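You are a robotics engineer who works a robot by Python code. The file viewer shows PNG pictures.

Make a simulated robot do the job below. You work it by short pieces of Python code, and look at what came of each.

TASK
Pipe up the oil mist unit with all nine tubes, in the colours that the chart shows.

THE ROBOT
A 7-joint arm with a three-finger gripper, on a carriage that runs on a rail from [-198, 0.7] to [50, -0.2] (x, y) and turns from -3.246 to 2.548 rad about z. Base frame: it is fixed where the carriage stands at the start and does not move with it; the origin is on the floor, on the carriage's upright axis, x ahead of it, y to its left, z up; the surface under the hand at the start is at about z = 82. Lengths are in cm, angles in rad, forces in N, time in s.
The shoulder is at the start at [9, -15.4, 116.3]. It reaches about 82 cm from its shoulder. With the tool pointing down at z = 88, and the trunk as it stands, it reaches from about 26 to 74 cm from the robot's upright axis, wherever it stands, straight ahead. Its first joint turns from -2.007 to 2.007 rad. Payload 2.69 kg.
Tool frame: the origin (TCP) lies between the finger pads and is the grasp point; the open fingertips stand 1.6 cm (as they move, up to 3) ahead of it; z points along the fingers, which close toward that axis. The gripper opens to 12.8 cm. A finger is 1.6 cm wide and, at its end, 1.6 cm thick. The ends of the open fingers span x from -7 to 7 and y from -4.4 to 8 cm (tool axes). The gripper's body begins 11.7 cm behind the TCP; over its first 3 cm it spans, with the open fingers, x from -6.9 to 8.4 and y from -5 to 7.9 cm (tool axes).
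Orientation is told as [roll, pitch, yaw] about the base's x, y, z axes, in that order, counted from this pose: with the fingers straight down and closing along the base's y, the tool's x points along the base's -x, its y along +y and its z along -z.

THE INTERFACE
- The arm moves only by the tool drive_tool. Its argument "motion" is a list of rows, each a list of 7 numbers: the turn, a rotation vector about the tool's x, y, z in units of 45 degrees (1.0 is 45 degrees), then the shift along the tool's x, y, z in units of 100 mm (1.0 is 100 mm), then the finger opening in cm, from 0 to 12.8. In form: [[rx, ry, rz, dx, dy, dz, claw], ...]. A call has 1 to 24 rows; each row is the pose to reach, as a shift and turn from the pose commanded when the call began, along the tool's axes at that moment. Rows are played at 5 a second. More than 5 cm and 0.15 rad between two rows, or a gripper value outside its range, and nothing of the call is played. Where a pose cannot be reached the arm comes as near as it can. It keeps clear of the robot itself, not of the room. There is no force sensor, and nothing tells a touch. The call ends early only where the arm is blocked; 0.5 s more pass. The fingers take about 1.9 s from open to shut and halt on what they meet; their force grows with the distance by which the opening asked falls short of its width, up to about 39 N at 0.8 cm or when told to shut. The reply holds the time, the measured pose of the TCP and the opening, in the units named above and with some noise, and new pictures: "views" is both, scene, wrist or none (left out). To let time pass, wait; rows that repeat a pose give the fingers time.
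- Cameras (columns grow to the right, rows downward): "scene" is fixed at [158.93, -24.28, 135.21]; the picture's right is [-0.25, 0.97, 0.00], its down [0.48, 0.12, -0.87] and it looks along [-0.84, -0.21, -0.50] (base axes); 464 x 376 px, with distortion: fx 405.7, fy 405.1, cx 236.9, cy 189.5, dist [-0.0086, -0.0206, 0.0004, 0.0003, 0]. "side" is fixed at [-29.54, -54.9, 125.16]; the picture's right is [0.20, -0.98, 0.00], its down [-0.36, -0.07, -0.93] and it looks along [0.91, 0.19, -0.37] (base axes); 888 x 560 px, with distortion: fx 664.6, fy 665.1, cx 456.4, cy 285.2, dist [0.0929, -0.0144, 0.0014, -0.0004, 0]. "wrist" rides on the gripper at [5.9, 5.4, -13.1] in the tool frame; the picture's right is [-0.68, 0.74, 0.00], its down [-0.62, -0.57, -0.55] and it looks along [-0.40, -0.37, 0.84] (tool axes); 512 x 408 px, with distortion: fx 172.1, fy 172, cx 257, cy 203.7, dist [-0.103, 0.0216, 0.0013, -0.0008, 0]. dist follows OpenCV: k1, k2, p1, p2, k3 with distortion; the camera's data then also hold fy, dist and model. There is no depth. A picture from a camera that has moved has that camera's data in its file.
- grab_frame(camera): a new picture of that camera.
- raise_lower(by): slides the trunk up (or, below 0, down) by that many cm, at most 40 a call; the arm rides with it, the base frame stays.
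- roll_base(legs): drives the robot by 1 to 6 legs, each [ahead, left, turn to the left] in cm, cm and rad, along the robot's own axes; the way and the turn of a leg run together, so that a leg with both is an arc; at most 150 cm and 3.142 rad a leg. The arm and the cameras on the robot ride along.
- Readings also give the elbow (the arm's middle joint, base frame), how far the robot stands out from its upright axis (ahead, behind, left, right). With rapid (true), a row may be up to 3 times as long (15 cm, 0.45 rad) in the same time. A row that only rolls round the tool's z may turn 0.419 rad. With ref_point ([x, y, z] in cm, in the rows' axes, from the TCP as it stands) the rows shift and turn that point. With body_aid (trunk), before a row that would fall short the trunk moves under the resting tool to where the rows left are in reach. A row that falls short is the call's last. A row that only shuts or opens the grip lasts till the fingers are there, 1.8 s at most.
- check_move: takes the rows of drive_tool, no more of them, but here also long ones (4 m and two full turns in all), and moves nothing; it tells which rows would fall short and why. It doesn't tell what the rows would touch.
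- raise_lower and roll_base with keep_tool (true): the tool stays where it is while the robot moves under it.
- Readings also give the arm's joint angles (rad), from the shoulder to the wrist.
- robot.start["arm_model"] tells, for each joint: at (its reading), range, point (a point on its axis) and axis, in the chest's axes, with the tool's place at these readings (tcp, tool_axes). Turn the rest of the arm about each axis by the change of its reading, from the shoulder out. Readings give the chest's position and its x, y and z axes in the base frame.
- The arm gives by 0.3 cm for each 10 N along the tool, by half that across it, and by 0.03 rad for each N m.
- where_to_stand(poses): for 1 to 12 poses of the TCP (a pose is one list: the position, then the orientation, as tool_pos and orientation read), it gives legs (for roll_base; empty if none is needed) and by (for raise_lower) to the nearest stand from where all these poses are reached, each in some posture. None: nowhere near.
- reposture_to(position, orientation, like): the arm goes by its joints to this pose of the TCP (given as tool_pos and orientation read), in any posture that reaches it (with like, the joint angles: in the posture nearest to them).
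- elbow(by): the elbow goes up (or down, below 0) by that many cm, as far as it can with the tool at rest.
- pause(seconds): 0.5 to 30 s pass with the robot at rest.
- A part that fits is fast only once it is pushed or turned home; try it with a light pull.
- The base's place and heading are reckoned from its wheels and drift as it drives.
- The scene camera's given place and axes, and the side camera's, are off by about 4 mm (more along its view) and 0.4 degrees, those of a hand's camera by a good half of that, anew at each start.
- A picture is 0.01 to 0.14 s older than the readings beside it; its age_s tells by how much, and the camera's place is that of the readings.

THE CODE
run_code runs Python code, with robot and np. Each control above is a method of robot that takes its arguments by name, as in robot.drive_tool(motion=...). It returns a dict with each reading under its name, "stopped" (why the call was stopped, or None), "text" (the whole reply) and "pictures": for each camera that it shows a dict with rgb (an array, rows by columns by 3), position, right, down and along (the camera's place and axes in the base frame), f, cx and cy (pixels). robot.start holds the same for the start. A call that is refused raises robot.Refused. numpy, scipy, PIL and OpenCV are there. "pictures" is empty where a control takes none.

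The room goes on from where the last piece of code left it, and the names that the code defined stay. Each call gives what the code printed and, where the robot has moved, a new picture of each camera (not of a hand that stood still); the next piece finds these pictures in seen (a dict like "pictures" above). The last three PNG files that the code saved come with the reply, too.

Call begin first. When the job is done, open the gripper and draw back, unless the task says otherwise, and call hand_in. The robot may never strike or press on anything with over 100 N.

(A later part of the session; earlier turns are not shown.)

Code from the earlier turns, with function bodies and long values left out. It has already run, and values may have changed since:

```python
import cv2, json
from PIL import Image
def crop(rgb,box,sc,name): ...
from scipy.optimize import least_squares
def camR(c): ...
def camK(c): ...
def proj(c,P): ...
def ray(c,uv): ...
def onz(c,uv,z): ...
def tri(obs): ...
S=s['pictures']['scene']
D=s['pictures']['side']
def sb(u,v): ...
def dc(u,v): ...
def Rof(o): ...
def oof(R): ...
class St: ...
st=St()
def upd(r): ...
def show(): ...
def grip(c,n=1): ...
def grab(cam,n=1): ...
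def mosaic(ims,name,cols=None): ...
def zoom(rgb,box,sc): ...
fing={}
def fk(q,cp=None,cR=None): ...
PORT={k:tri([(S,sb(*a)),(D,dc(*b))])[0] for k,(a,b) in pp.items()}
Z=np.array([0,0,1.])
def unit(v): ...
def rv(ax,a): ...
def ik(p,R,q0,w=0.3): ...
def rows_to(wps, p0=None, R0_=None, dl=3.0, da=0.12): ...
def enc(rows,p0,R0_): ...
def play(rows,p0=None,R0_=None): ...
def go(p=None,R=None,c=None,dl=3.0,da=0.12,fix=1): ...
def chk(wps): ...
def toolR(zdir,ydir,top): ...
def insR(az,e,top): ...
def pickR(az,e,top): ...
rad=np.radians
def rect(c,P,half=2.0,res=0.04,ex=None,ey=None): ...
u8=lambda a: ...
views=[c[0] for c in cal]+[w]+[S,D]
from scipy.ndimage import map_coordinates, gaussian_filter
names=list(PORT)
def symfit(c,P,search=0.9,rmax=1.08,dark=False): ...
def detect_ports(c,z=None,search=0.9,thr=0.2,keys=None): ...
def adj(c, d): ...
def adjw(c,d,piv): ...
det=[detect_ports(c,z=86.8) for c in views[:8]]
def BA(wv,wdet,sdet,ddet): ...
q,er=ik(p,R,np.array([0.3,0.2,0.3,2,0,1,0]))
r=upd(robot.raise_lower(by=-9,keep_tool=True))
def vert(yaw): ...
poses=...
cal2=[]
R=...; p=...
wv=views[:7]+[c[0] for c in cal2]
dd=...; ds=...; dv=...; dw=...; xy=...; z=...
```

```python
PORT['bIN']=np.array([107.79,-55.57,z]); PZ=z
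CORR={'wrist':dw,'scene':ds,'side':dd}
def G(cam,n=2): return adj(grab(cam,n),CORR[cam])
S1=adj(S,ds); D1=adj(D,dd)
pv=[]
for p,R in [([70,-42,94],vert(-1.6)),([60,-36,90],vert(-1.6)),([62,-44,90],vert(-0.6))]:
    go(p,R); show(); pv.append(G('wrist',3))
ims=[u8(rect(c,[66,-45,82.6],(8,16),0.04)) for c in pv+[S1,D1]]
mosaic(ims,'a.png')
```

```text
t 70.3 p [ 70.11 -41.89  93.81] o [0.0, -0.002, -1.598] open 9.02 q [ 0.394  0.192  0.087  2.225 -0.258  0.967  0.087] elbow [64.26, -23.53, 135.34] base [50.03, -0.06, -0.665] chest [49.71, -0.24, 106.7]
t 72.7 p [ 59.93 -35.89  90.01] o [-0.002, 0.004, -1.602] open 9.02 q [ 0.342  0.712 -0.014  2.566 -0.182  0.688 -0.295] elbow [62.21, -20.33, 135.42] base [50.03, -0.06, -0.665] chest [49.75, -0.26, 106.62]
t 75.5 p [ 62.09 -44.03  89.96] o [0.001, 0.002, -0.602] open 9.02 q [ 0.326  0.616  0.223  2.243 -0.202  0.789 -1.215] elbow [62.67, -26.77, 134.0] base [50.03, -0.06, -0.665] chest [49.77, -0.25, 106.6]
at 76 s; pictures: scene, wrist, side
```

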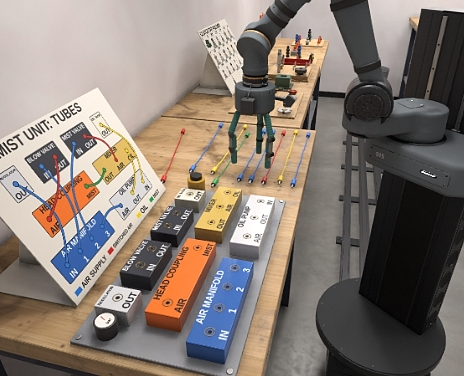

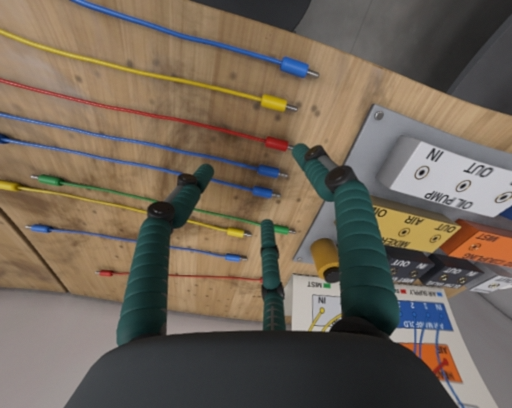

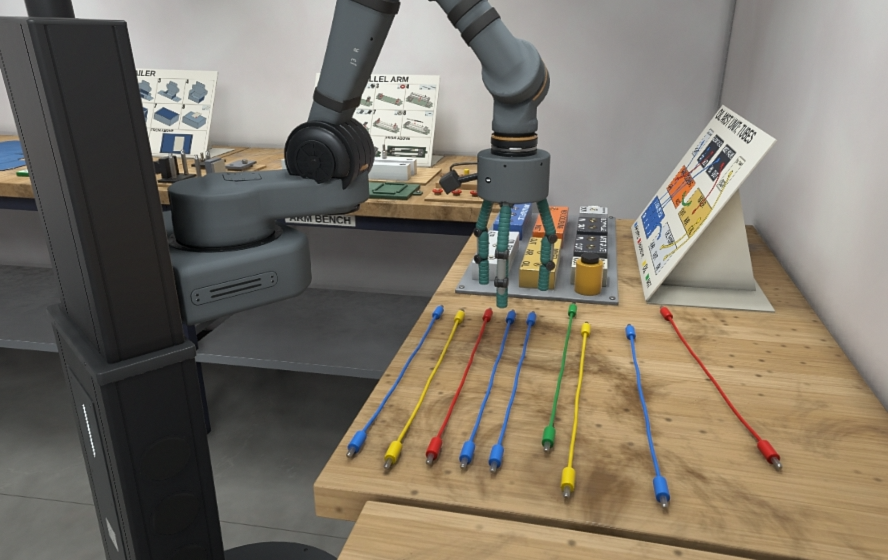

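```python
def rectgrid(c,P,half,res,step=1.0):
    im=u8(rect(c,P,half,res)).copy(); hx,hy=(half,half) if np.isscalar(half) else half; nx,ny=round(hx/res),round(hy/res)
    ov=im.copy()
    for x in np.arange(np.ceil((P[0]-hx)/step)*step,P[0]+hx,step):
        u=int(round(nx+(x-P[0])/res)); cv2.line(ov,(u,0),(u,im.shape[0]),(255,255,255),1); cv2.putText(im,'%g'%x,(u+2,12),0,.4,(0,0,0),1); cv2.putText(ov,'%g'%x,(u+2,12),0,.4,(0,0,0),1)
    for y in np.arange(np.ceil((P[1]-hy)/step)*step,P[1]+hy,step):
        v=int(round(ny-(y-P[1])/res)); cv2.line(ov,(0,v),(im.shape[1],v),(255,255,255),1); cv2.putText(im,'%g'%y,(2,v-2),0,.4,(0,0,0),1); cv2.putText(ov,'%g'%y,(2,v-2),0,.4,(0,0,0),1)
    return cv2.addWeighted(im,.75,ov,.25,0)
mosaic([rectgrid(c,[65,-38,82.6],(5,9),0.022) for c in pv],'a.png')
print([c['position'] for c in pv])
```

```text
[array([ 75.522, -36.033, 107.38 ]), array([ 65.664, -30.144, 103.491]), array([ 60.116, -36.237, 103.36 ])]
at 76 s; pictures: a.png
```

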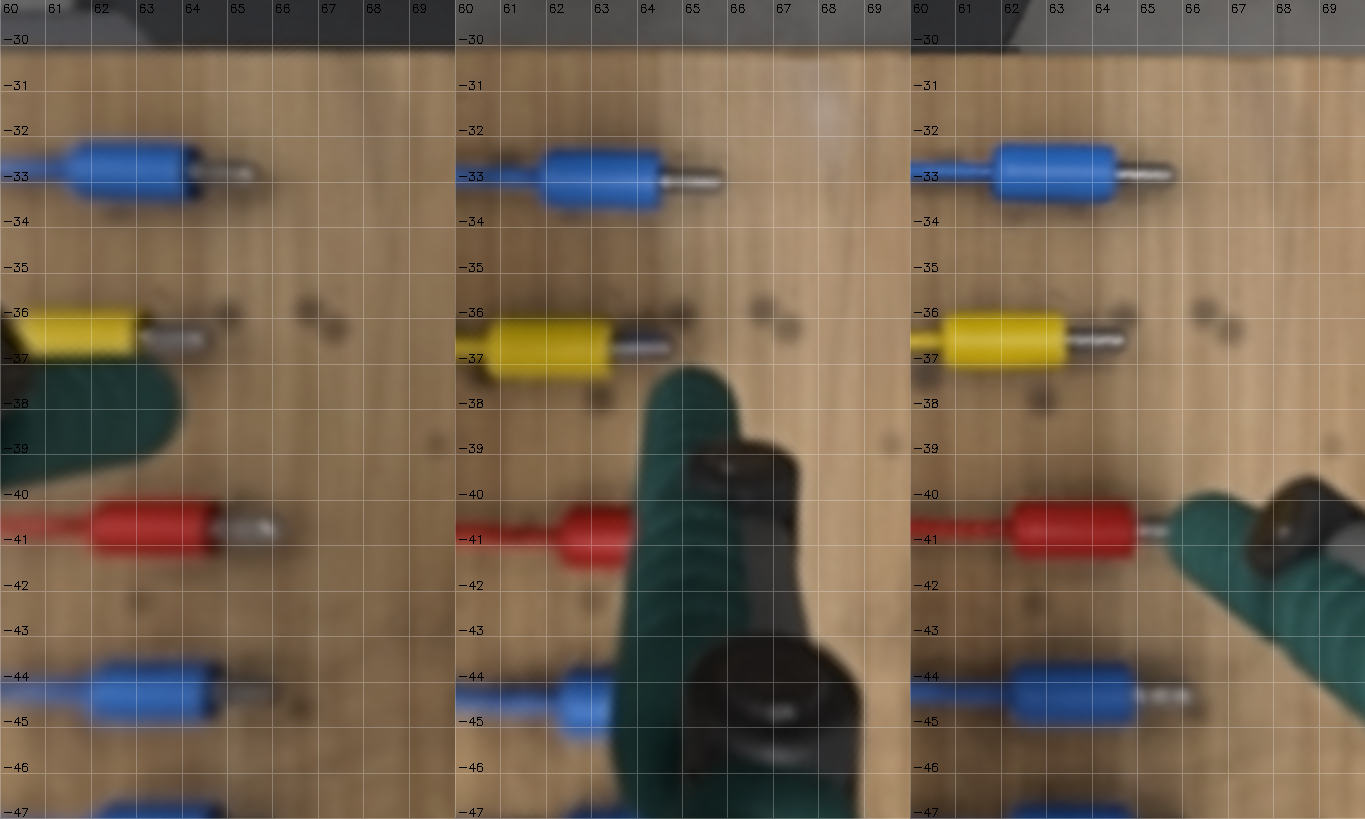

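```python
FA={'A':90,'B':-30,'C':210}
def circ(C,ax,r,n=40):
    ax=unit(ax); a=unit(np.cross(ax,[0.3,0.5,0.81])); b=np.cross(ax,a); t=np.linspace(0,2*np.pi,n)
    return np.array(C)+r*(np.cos(t)[:,None]*a+np.sin(t)[:,None]*b)
def drawz(c,curves,box,sc,cols=None):
    im=zoom(c['rgb'],box,sc).copy(); x0,y0=int(round(box[0])),int(round(box[1]))
    for i,cv_ in enumerate(curves):
        uv=(proj(c,cv_)-[x0,y0]+.5)*sc-.5
        cv2.polylines(im,[np.round(uv*16).astype(np.int32)],False,(255,0,255) if cols is None else cols[i],1,cv2.LINE_AA,4)
    return im
def fingc(p,R,op,zs=(2.7,)):
    d=op/2+0.8
    return [circ(p+R@[d*np.cos(rad(a)),d*np.sin(rad(a)),zz],R[:,2],0.8) for a in FA.values() for zz in zs]
grip(1.4,3)
go([45,-50,95],vert(-1.05)); show()
d=G('side',3); w=G('wrist',3); 
u,v=proj(d,st.p)[0]
A=drawz(d,fingc(st.p,st.R,1.4,(2.7,0)),(u-35,v-40,u+35,v+40),10)
B=drawz(w,fingc(st.p,st.R,1.4,(2.7,0)),(225,155,295,235),10)
mosaic([A,B],'a.png')
ims=[]
for op in (6,3,1.4,0):
    dd_,ww=fing[op]; dd_=adj(dd_,dd); u,v=proj(dd_,ww['tp'])[0]
    ims.append(drawz(dd_,fingc(ww['tp'],ww['tR'],max(op,.24),(2.7,)),(u-70,v-30,u+70,v+80),5))
mosaic(ims,'b.png',2)
```

```text
t 79.8 p [ 44.95 -49.99  95.07] o [-0.002, 0.002, -1.05] open 1.31 q [ 0.667  0.642  0.312  1.843 -0.319  1.157 -1.239] elbow [53.35, -30.42, 132.6] base [50.03, -0.06, -0.665] chest [49.75, -0.25, 106.6]
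at 80 s; pictures: scene, wrist, side, a.png, b.png
```

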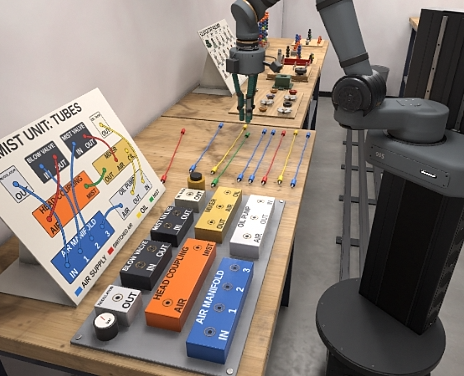

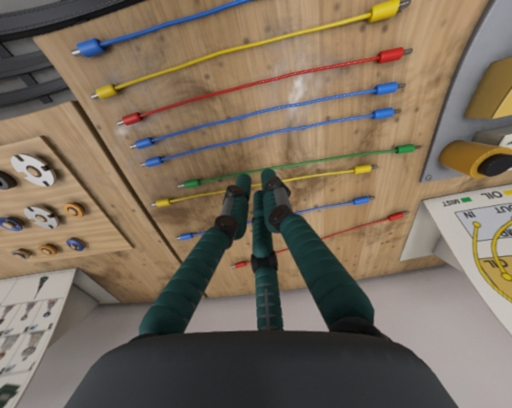

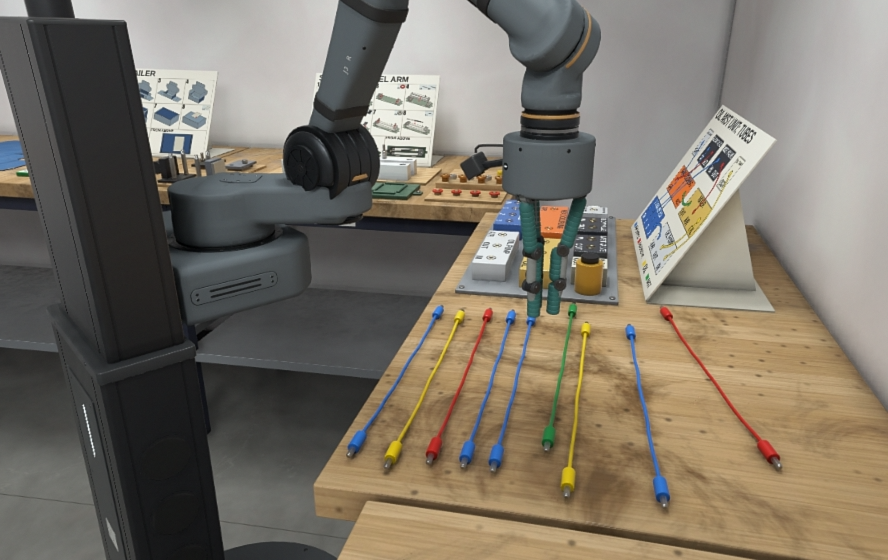

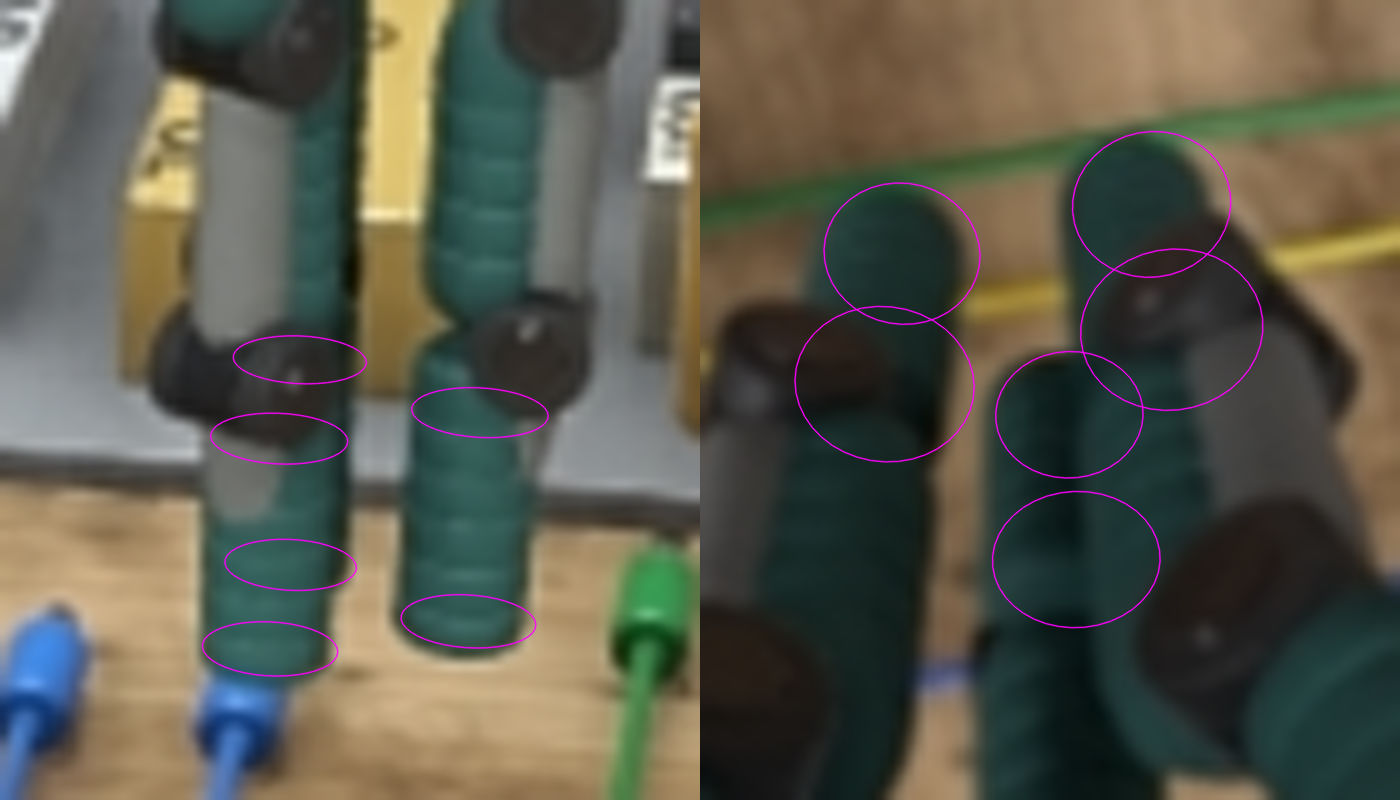

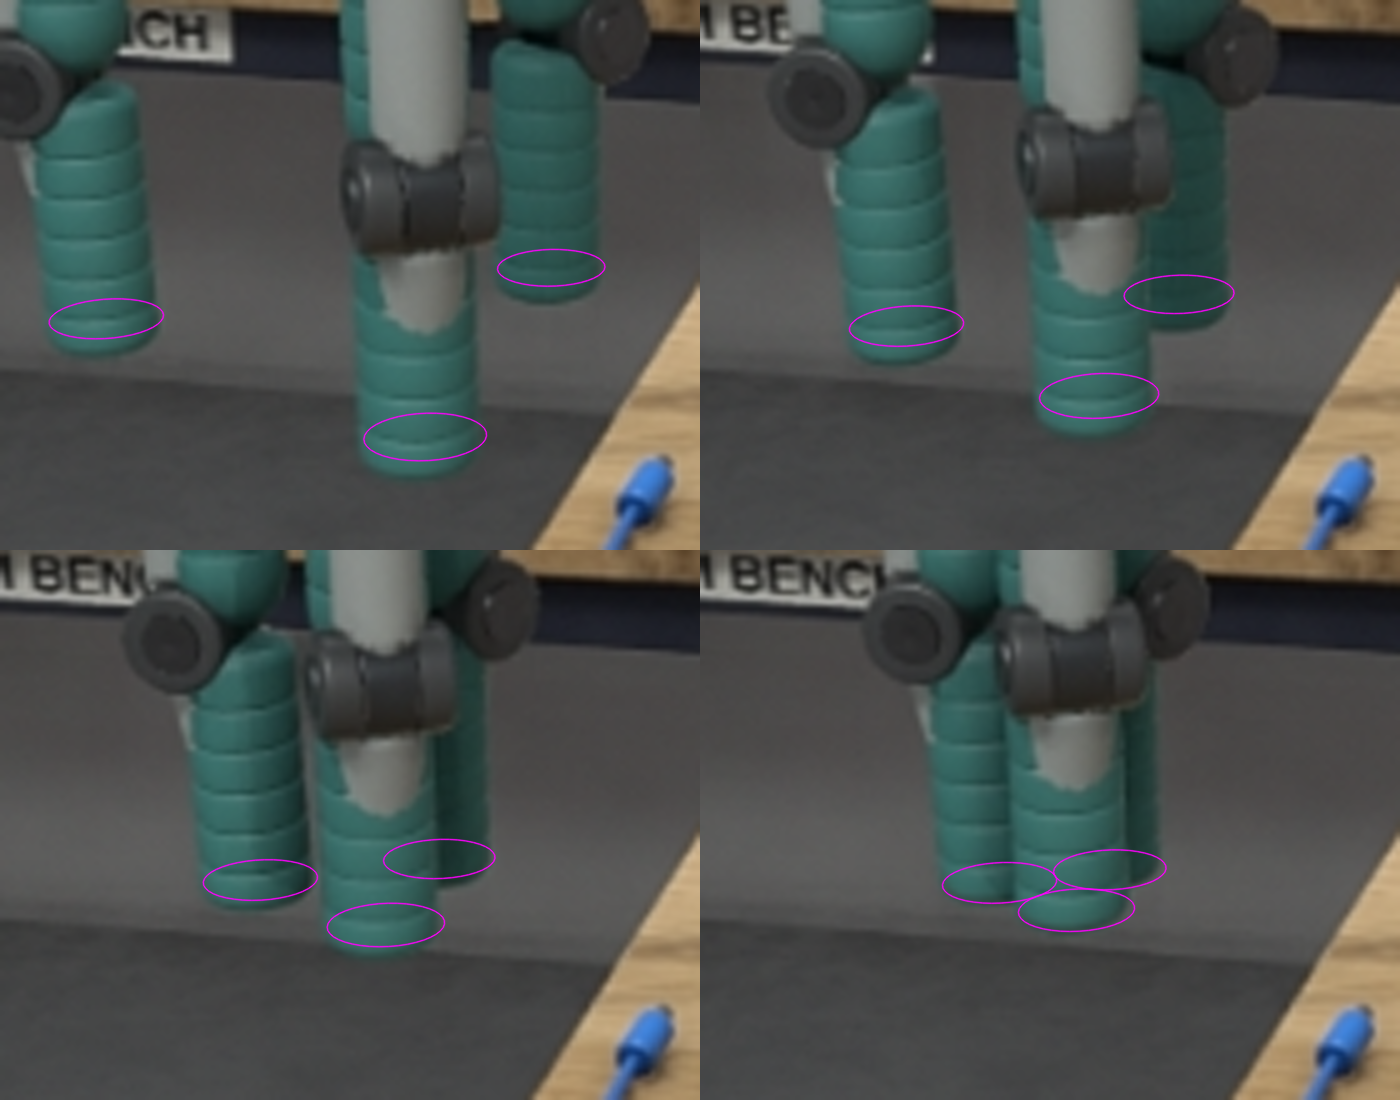

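```python
TZ=82.1; PR=0.64; PL=2.6; TL=1.4
def Gof(R,top=-30): return R@rv(Z,-np.radians(90-top))
def plugc(F,d):
    # F: centre of the body's front face, d: direction of the stem
    d=unit(d); return [circ(F,d,PR),circ(F-d*PL,d,PR),circ(F+d*(TL-.1),d,.3),np.array([F-d*(PL+1.5),F+d*TL])]
D2=G('side',3)
Image.fromarray(rectgrid(D2,[28,-58,82.74],(6,9),0.022)).save('a.png')
e=rad(35); az=np.pi+0.04
R=pickR(az,e,-30); p=np.array([31,-63.3,91.])
path=[([42,-58,100],pickR(az,rad(75),-30)),(p,R)]
print(chk(path))
grip(3.5,2)
for a,b in path: go(a,b); show()
w=G('wrist',3)
Image.fromarray(rectgrid(w,[28,-62,82.74],(6,5),0.015)).save('b.png')
```

```text
every row is in reach
t 83.1 p [ 42.1  -57.95 100.04] o [-0.137, 0.222, -0.498] open 3.42 q [ 0.731  0.375  0.452  1.435 -0.675  1.417 -1.604] elbow [54.05, -34.72, 131.07] base [50.03, -0.06, -0.665] chest [49.77, -0.17, 106.6]
t 85.2 p [ 30.9  -63.16  91.07] o [-0.614, 0.794, -0.741] open 3.42 q [ 0.574  0.461  0.922  1.442 -1.548  1.222 -0.752] elbow [56.2, -43.29, 121.35] base [50.03, -0.06, -0.665] chest [49.76, -0.19, 106.6]
at 85 s; pictures: scene, wrist, side, a.png, b.png
```

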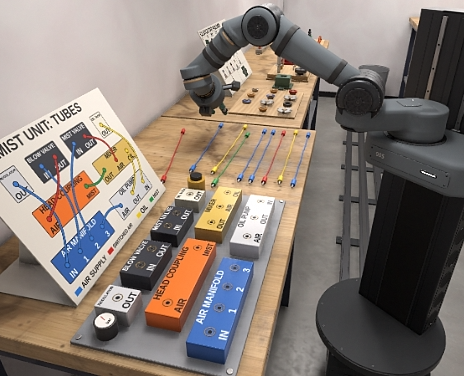

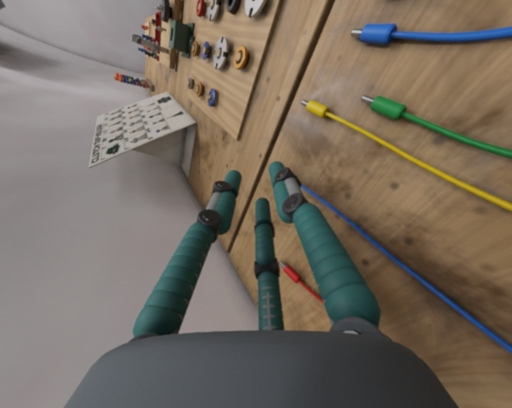

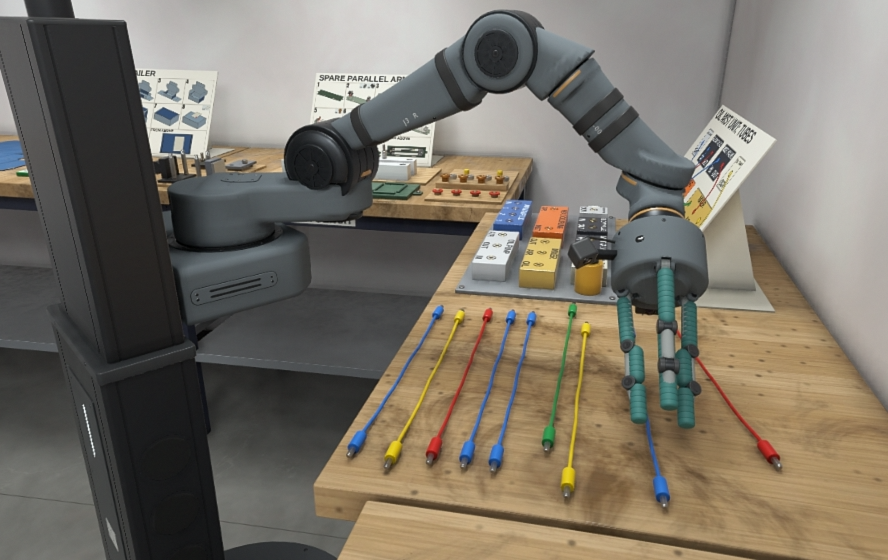

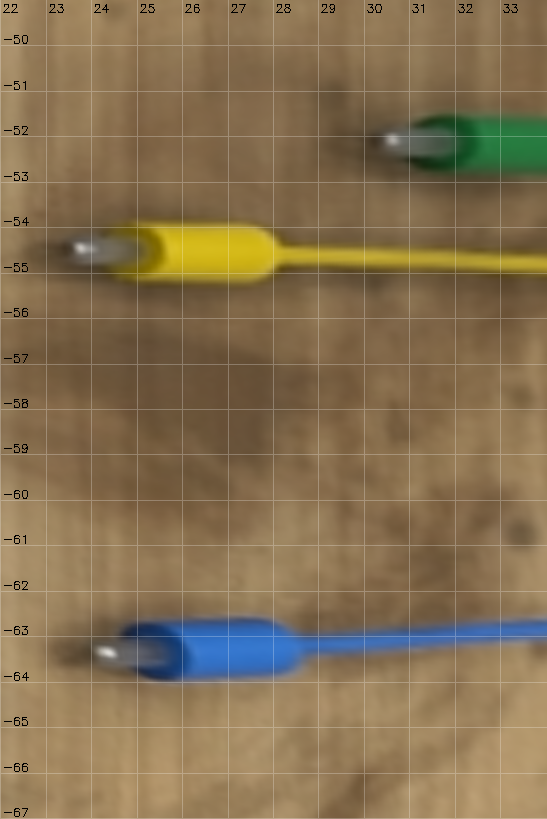

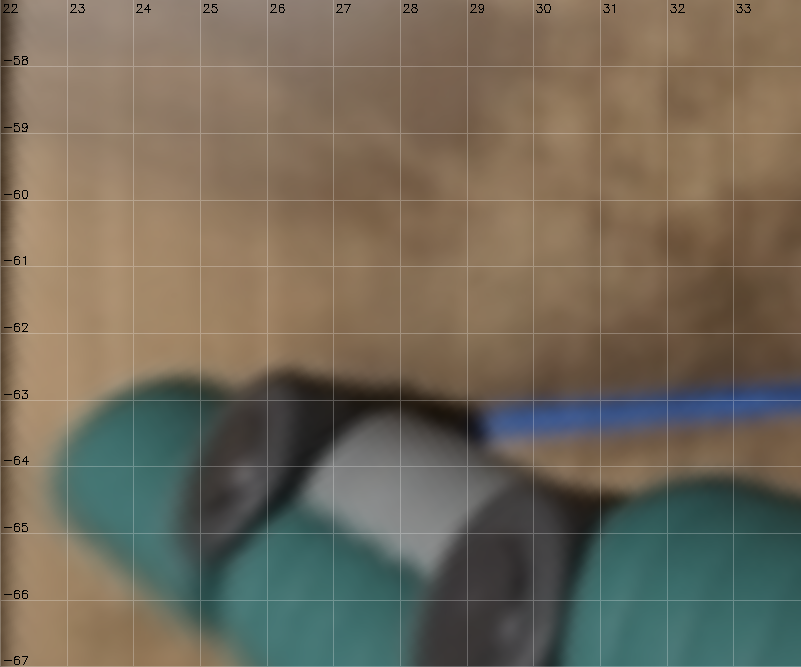

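```python
def cscore(im,col):
    im=im.astype(np.float32); R_,G_,B_=im[...,0],im[...,1],im[...,2]; s_=R_+G_+B_+25
    v,lo,hi={'b':((B_-G_)/s_,0.02,0.16),'r':((R_-G_)/s_,0.14,0.40),'y':((np.minimum(R_,G_)-B_)/s_,0.14,0.28),'g':((G_-np.maximum(R_,B_))/s_,0.04,0.20)}[col]
    return np.clip((v-lo)/(hi-lo),0,1)
def fingmask(im):
    im=im.astype(np.float32); R_,G_,B_=im[...,0],im[...,1],im[...,2]; s_=R_+G_+B_+10
    return ((G_-R_)/s_>0.06)&(np.abs(G_-B_)/s_<0.075)
def sdpoly(pts,poly):
    a=poly; b=np.roll(poly,-1,0); e_=b-a; L=np.linalg.norm(e_,axis=1); k=L>1e-6; a=a[k]; e_=e_[k]/L[k,None]
    n=np.stack([e_[:,1],-e_[:,0]],1); n*=np.sign(np.sum(n*(a-poly.mean(0)),1))[:,None]
    return (pts@n.T-np.sum(a*n,1)).max(1)
from scipy.spatial import ConvexHull
def hull(c,P): uv=proj(c,P); return uv[ConvexHull(uv).vertices]
def dirfrom(d0,a,b):
    e1=unit(np.cross(d0,[0.31,0.52,0.79])); e2=np.cross(d0,e1); return unit(d0+a*e1+b*e2)
def fitplug(cs,F0,d0,col,prior=None,sig=(2.5,1.2,0.6),occl=None,margin=5):
    F=np.array(F0,float); d=unit(d0)
    for sg in sig:
        data=[]
        for c in cs:
            H=hull(c,np.r_[circ(F,d,PR,24),circ(F-d*PL,d,PR,24)]); m=margin+2*sg
            x0,y0=np.maximum(np.floor(H.min(0)-m).astype(int),0); x1,y1=np.minimum(np.ceil(H.max(0)+m).astype(int),c['rgb'].shape[1::-1])
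            im=c['rgb'][y0:y1,x0:x1]; sc=cscore(im,col); wgt=np.ones_like(sc)
            fm=fingmask(im); fm=cv2.morphologyEx(fm.astype(np.uint8),cv2.MORPH_OPEN,np.ones((3,3),np.uint8)); wgt[cv2.dilate(fm,np.ones((3,3),np.uint8))>0]=0
            X,Y=np.meshgrid(np.arange(x0,x1),np.arange(y0,y1)); pts=np.stack([X.ravel(),Y.ravel()],1).astype(float)
            if sg>0.7: sc=gaussian_filter(sc*wgt,sg*.8)/(gaussian_filter(wgt,sg*.8)+1e-3)
            wgt=wgt.ravel(); sc=sc.ravel()
            wgt[sdpoly(pts,H)>m-1]=0
            Ht=hull(c,np.r_[circ(F-d*PL,d,.3,10),circ(F-d*(PL+3),d,.5,10)]); 
            if sg<1: wgt[(sdpoly(pts,Ht)<0.5)&((F-c['position'])@d<0.0)&(sdpoly(pts,H)>-1)]=0; wgt[(sdpoly(pts,Ht)<0.5)&(sdpoly(pts,H)>-1)]=0
            else: wgt[(sdpoly(pts,Ht)<0.5)&(sdpoly(pts,H)>0)]*=0.3
            if (F-c['position'])@d<0: wgt[sdpoly(pts,hull(c,np.r_[circ(F,d,.3,10),circ(F+d*TL,d,.3,10)]))<0.7]=0
            if occl is not None:
                for O in occl(c): wgt[sdpoly(pts,hull(c,O))<0.7]=0
            k=wgt>0; data.append((c,pts[k],sc[k],wgt[k]))
        def f(x):
            F_=F+x[:3]; d_=dirfrom(d,x[3],x[4]); P=np.r_[circ(F_,d_,PR,24),circ(F_-d_*PL,d_,PR,24)]; r=[]
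            for c,pts,sc,wg in data: r.append(wg*(1/(1+np.exp(np.clip((sdpoly(pts,hull(c,P))-x[5])/(sg*.6),-30,30)))-sc)/0.35)
            r.append([x[5]/0.25])
            if prior: r.append(prior(F_,d_))
            return np.concatenate(r)
        r=least_squares(f,np.zeros(6),diff_step=None,x_scale=[.1,.1,.1,.05,.05,.3],loss='soft_l1',max_nfev=40)
        F=F+r.x[:3]; d=dirfrom(d,r.x[3],r.x[4])
    return F,d,float(np.sqrt(np.mean(r.fun**2)))*.35
def onsurf(z0,sz=0.05,sd=0.02): return lambda F,d:np.array([(F[2]-d[2]*PL/2-z0)/sz,d[2]/sd])
def showplug(cs,F,d,name,extra=None,px=560):
    ims=[]
    for c in cs:
        uv=proj(c,[F-d*.6])[0]; hw=int(max(14,4.0*c['f']/((F-c['position'])@c['along'])))
        ims.append(drawz(c,plugc(F,d)+(extra or []),(uv[0]-hw,uv[1]-hw,uv[0]+hw,uv[1]+hw),px/(2*hw)))
    mosaic(ims,name,min(3,len(ims)))
go([37,-63.3,88]); w=G('wrist',3)
F,d,er=fitplug([D2,w],[25.6,-63.3,82.74],[-1,-.05,0],'b',onsurf(82.74,0.3)); print(F,d,er)
showplug([D2,w],F,d,'a.png')
```

```text
[ 25.334 -63.322  82.79 ] [-0.999 -0.034  0.011] 0.10178649381478629
at 87 s; pictures: scene, wrist, side, a.png
```

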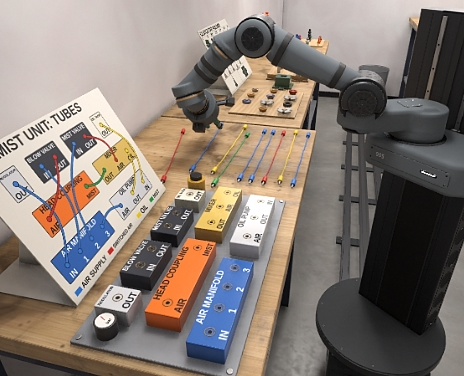

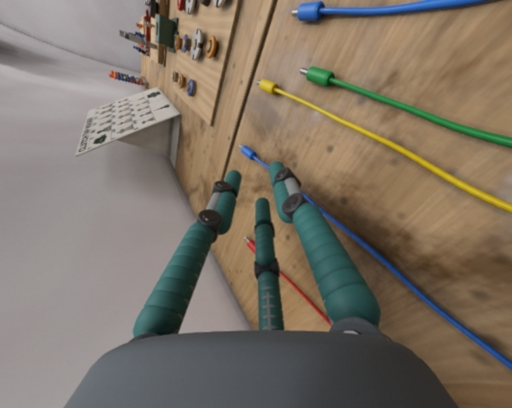

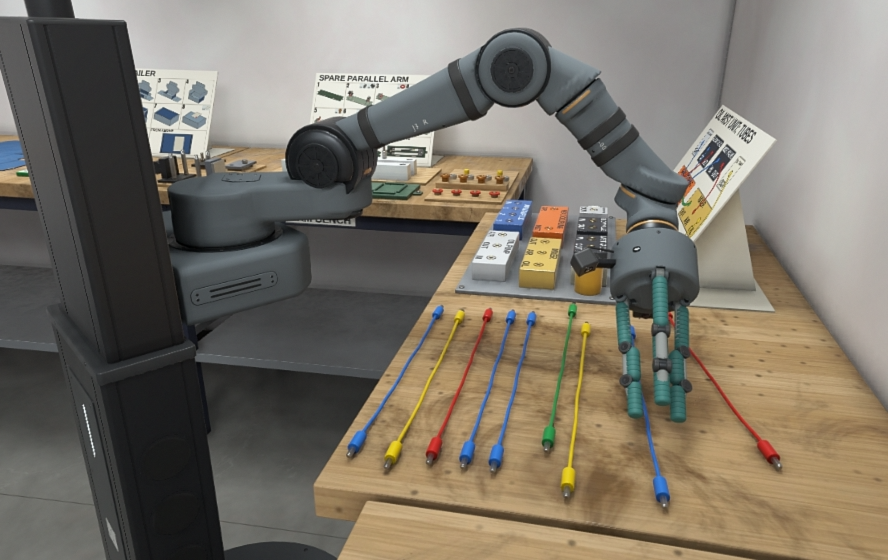

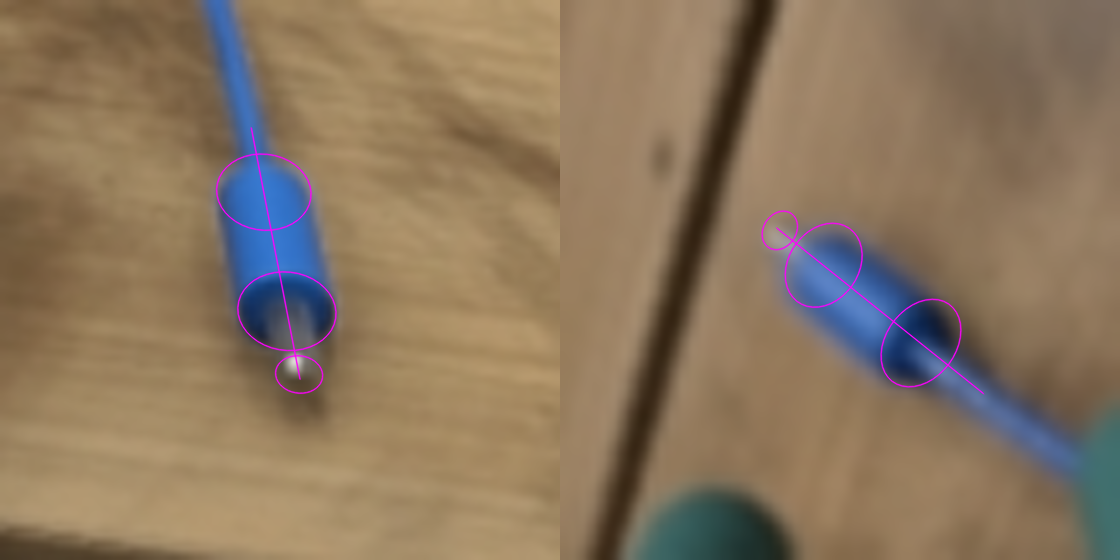

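```python
GP=np.array([0,-0.83,2.5])
def nudge(dp,c=None,n=1,dR=None):
    c=st.claw if c is None else c; st.claw=c; dp=np.array(dp,float)
    w_=np.zeros(3) if dR is None else st.R.T@np.array(dR)
    return upd(robot.drive_tool(motion=[list(w_*i/n/(np.pi/4))+list(st.R.T@dp*i/n/10)+[c] for i in range(1,n+1)]))
az=np.arctan2(d[1],d[0]); R=pickR(az,rad(35),-30); Pp=F-d*1.9; Pp[2]=TZ+0.74
pg=Pp-Gof(R)@GP; print(pg)
grip(2.4,2)
go(pg+Z*3,R); go(pg+Z*0.7,R,dl=1); show()
z0=st.p[2]
for i in range(5):
    nudge([0,0,-0.15]); print(i,(st.p-pg).round(2),'lag',round(st.p[2]-(z0-0.15*(i+1)),2),st.open)
    if st.p[2]-(z0-0.15*(i+1))>0.13: break
w=G('wrist',2); sd=G('side',2)
showplug([sd,w],F,d,'a.png',fingc(st.p,st.R,2.4,(2.9,)),700)
```

```text
[ 28.803 -63.202  84.954]
t 90.8 p [ 28.9  -63.32  85.57] o [-0.624, 0.789, -0.764] open 2.37 q [ 0.562  0.52   1.077  1.365 -1.602  1.166 -0.646] elbow [54.97, -45.11, 117.06] base [50.03, -0.06, -0.665] chest [49.78, -0.26, 106.63]
0 [-0.04 -0.08  0.49] lag 0.02 2.37
1 [-0.02 -0.08  0.3 ] lag -0.02 2.37
2 [ 0.08 -0.05  0.13] lag -0.04 2.37
3 [ 0.09 -0.04  0.12] lag 0.1 2.37
4 [ 0.09 -0.03  0.11] lag 0.24 2.37
at 93 s; pictures: scene, wrist, side, a.png
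```

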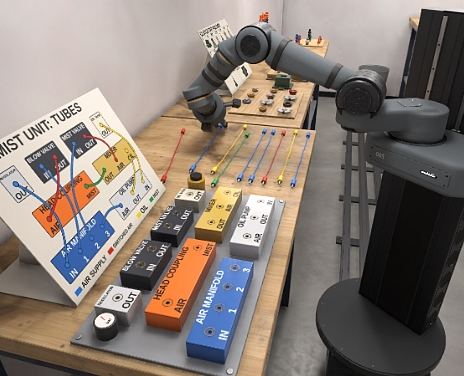

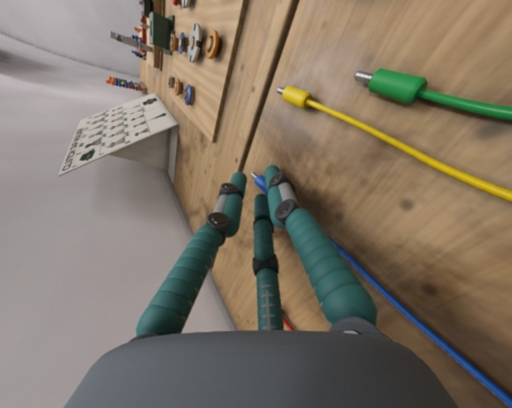

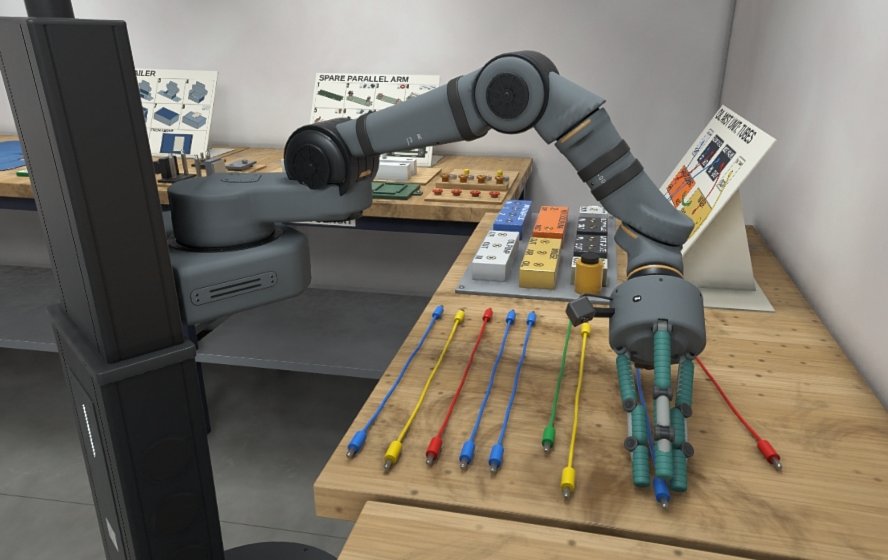

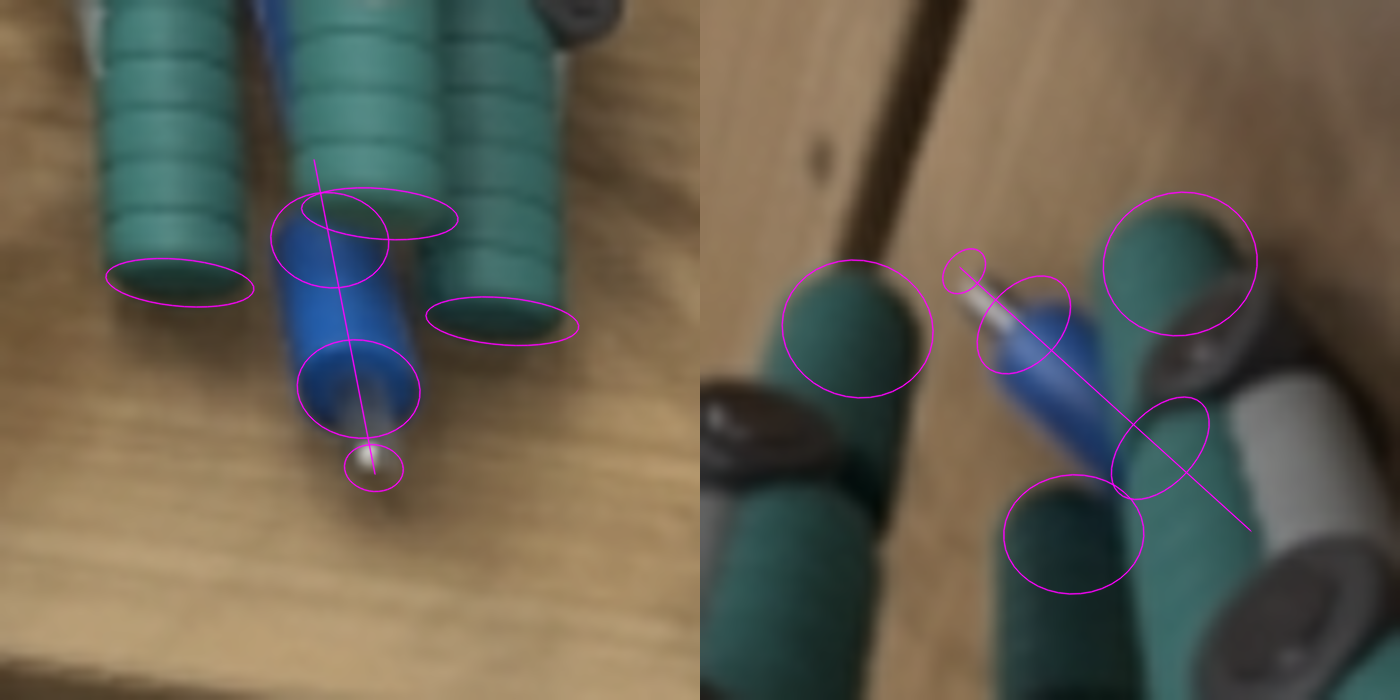

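```python
ims=[]
def snap(F_=None):
    w=G('wrist',2); sd=G('side',2); u,v=proj(sd,st.p+st.R@[0,0,3])[0]
    return w,sd,zoom(w['rgb'],(225,150,295,220),6),zoom(sd['rgb'],(u-35,v-35,u+35,v+35),6)
for c in (1.8,1.4,1.0):
    grip(c,2); print(c,st.open,st.p-pg); a=snap(); ims+=a[2:]
nudge([0,0,3],n=4); print(st.open); a=snap(); ims+=a[2:]
mosaic(ims,'a.png',4)
```

```text
1.8 1.82 [ 0.067 -0.018 -0.044]
1.4 1.72 [ 0.077  0.012 -0.084]
1.0 1.72 [ 0.067  0.002 -0.094]
1.72
at 97 s; pictures: scene, wrist, side, a.png
```

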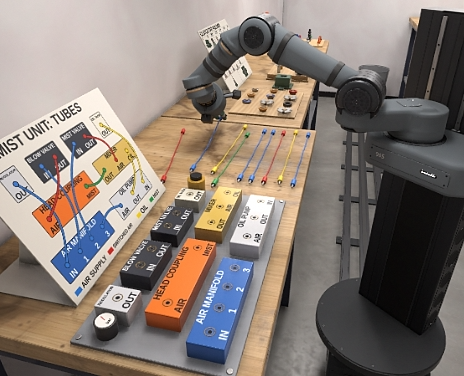

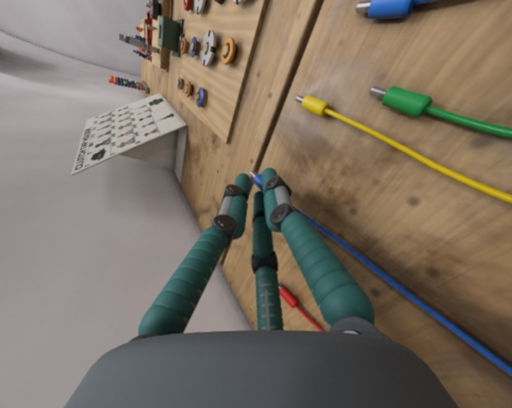

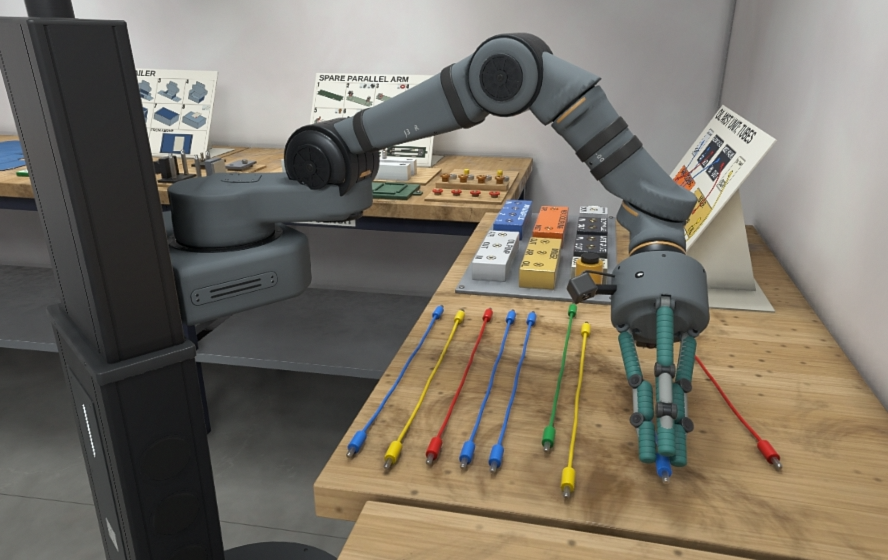

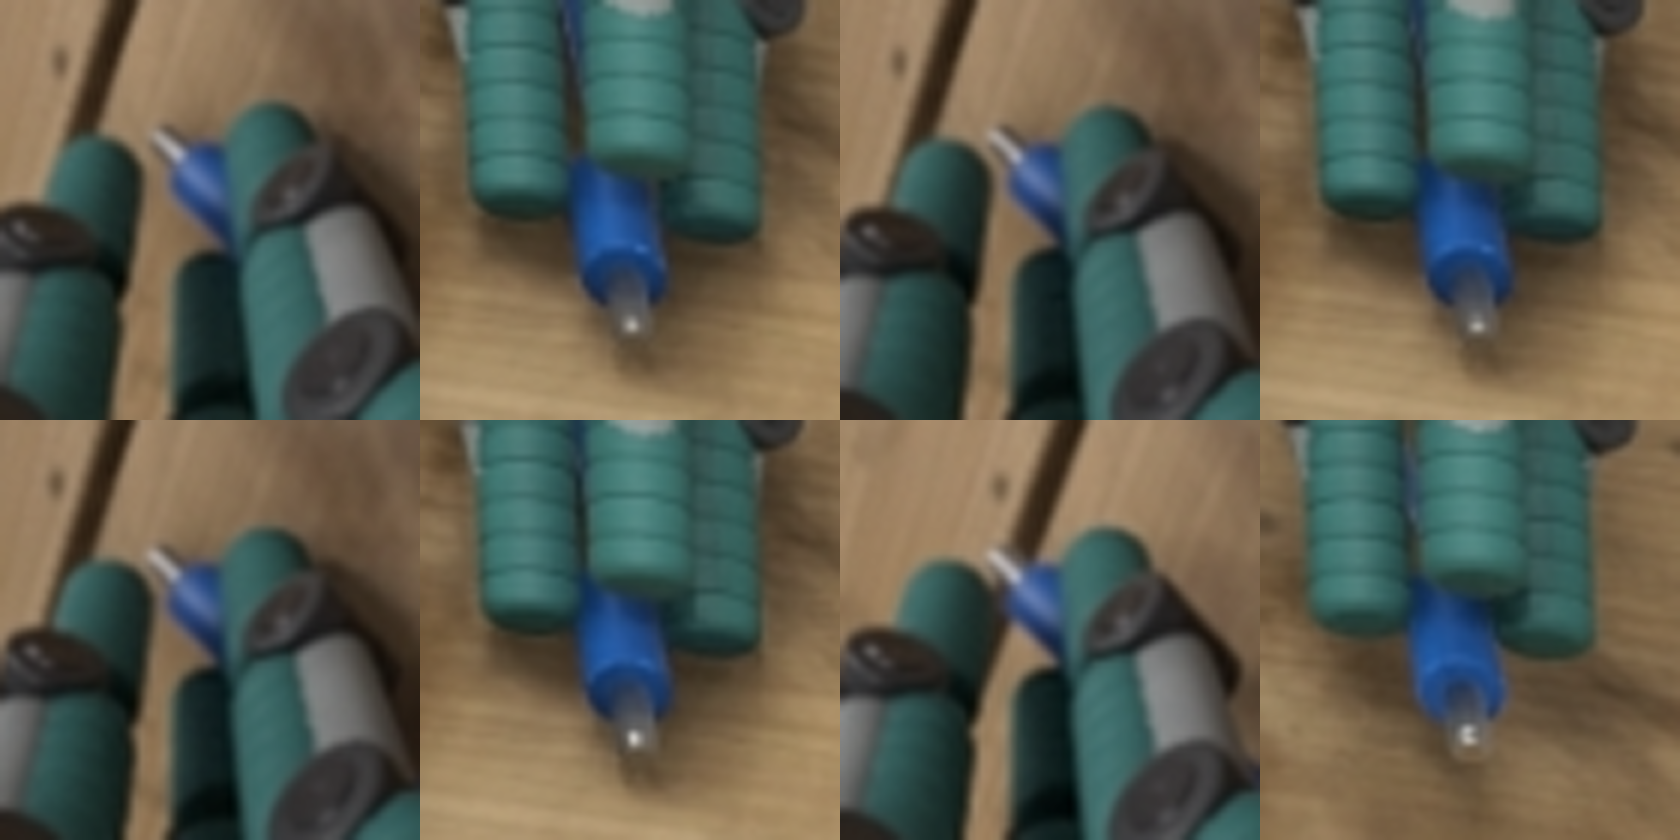

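```python
grip(0.8,1)
ims=[]
a=snap(); ims+=a[2:]
path=[([36,-58,99],pickR(np.pi,rad(45),-30)),([45,-50,106],pickR(np.pi,rad(90),-30))]
print(chk(path))
full=[]
for p,R in path:
    go(p,R,dl=2,fix=0); show(); a=snap(); ims+=a[2:]; full.append(a[1]['rgb'][100:560,400:888])
mosaic(ims,'a.png',4); mosaic(full,'b.png')
```

```text
every row is in reach
t 99.9 p [ 36.21 -58.07  99.08] o [-0.466, 0.662, -0.686] open 1.67 q [ 0.494  0.525  0.576  1.583 -1.274  1.288 -1.031] elbow [58.47, -36.9, 128.81] base [50.03, -0.06, -0.665] chest [49.7, -0.21, 106.69]
t 101.8 p [ 45.04 -49.92 105.98] o [0.002, -0.008, -0.525] open 1.67 q [ 0.778  0.49   0.194  1.532 -0.51   1.698 -1.929] elbow [53.4, -28.08, 134.08] base [50.02, -0.06, -0.665] chest [49.66, -0.19, 106.69]
at 102 s; pictures: scene, wrist, side, a.png, b.png
```

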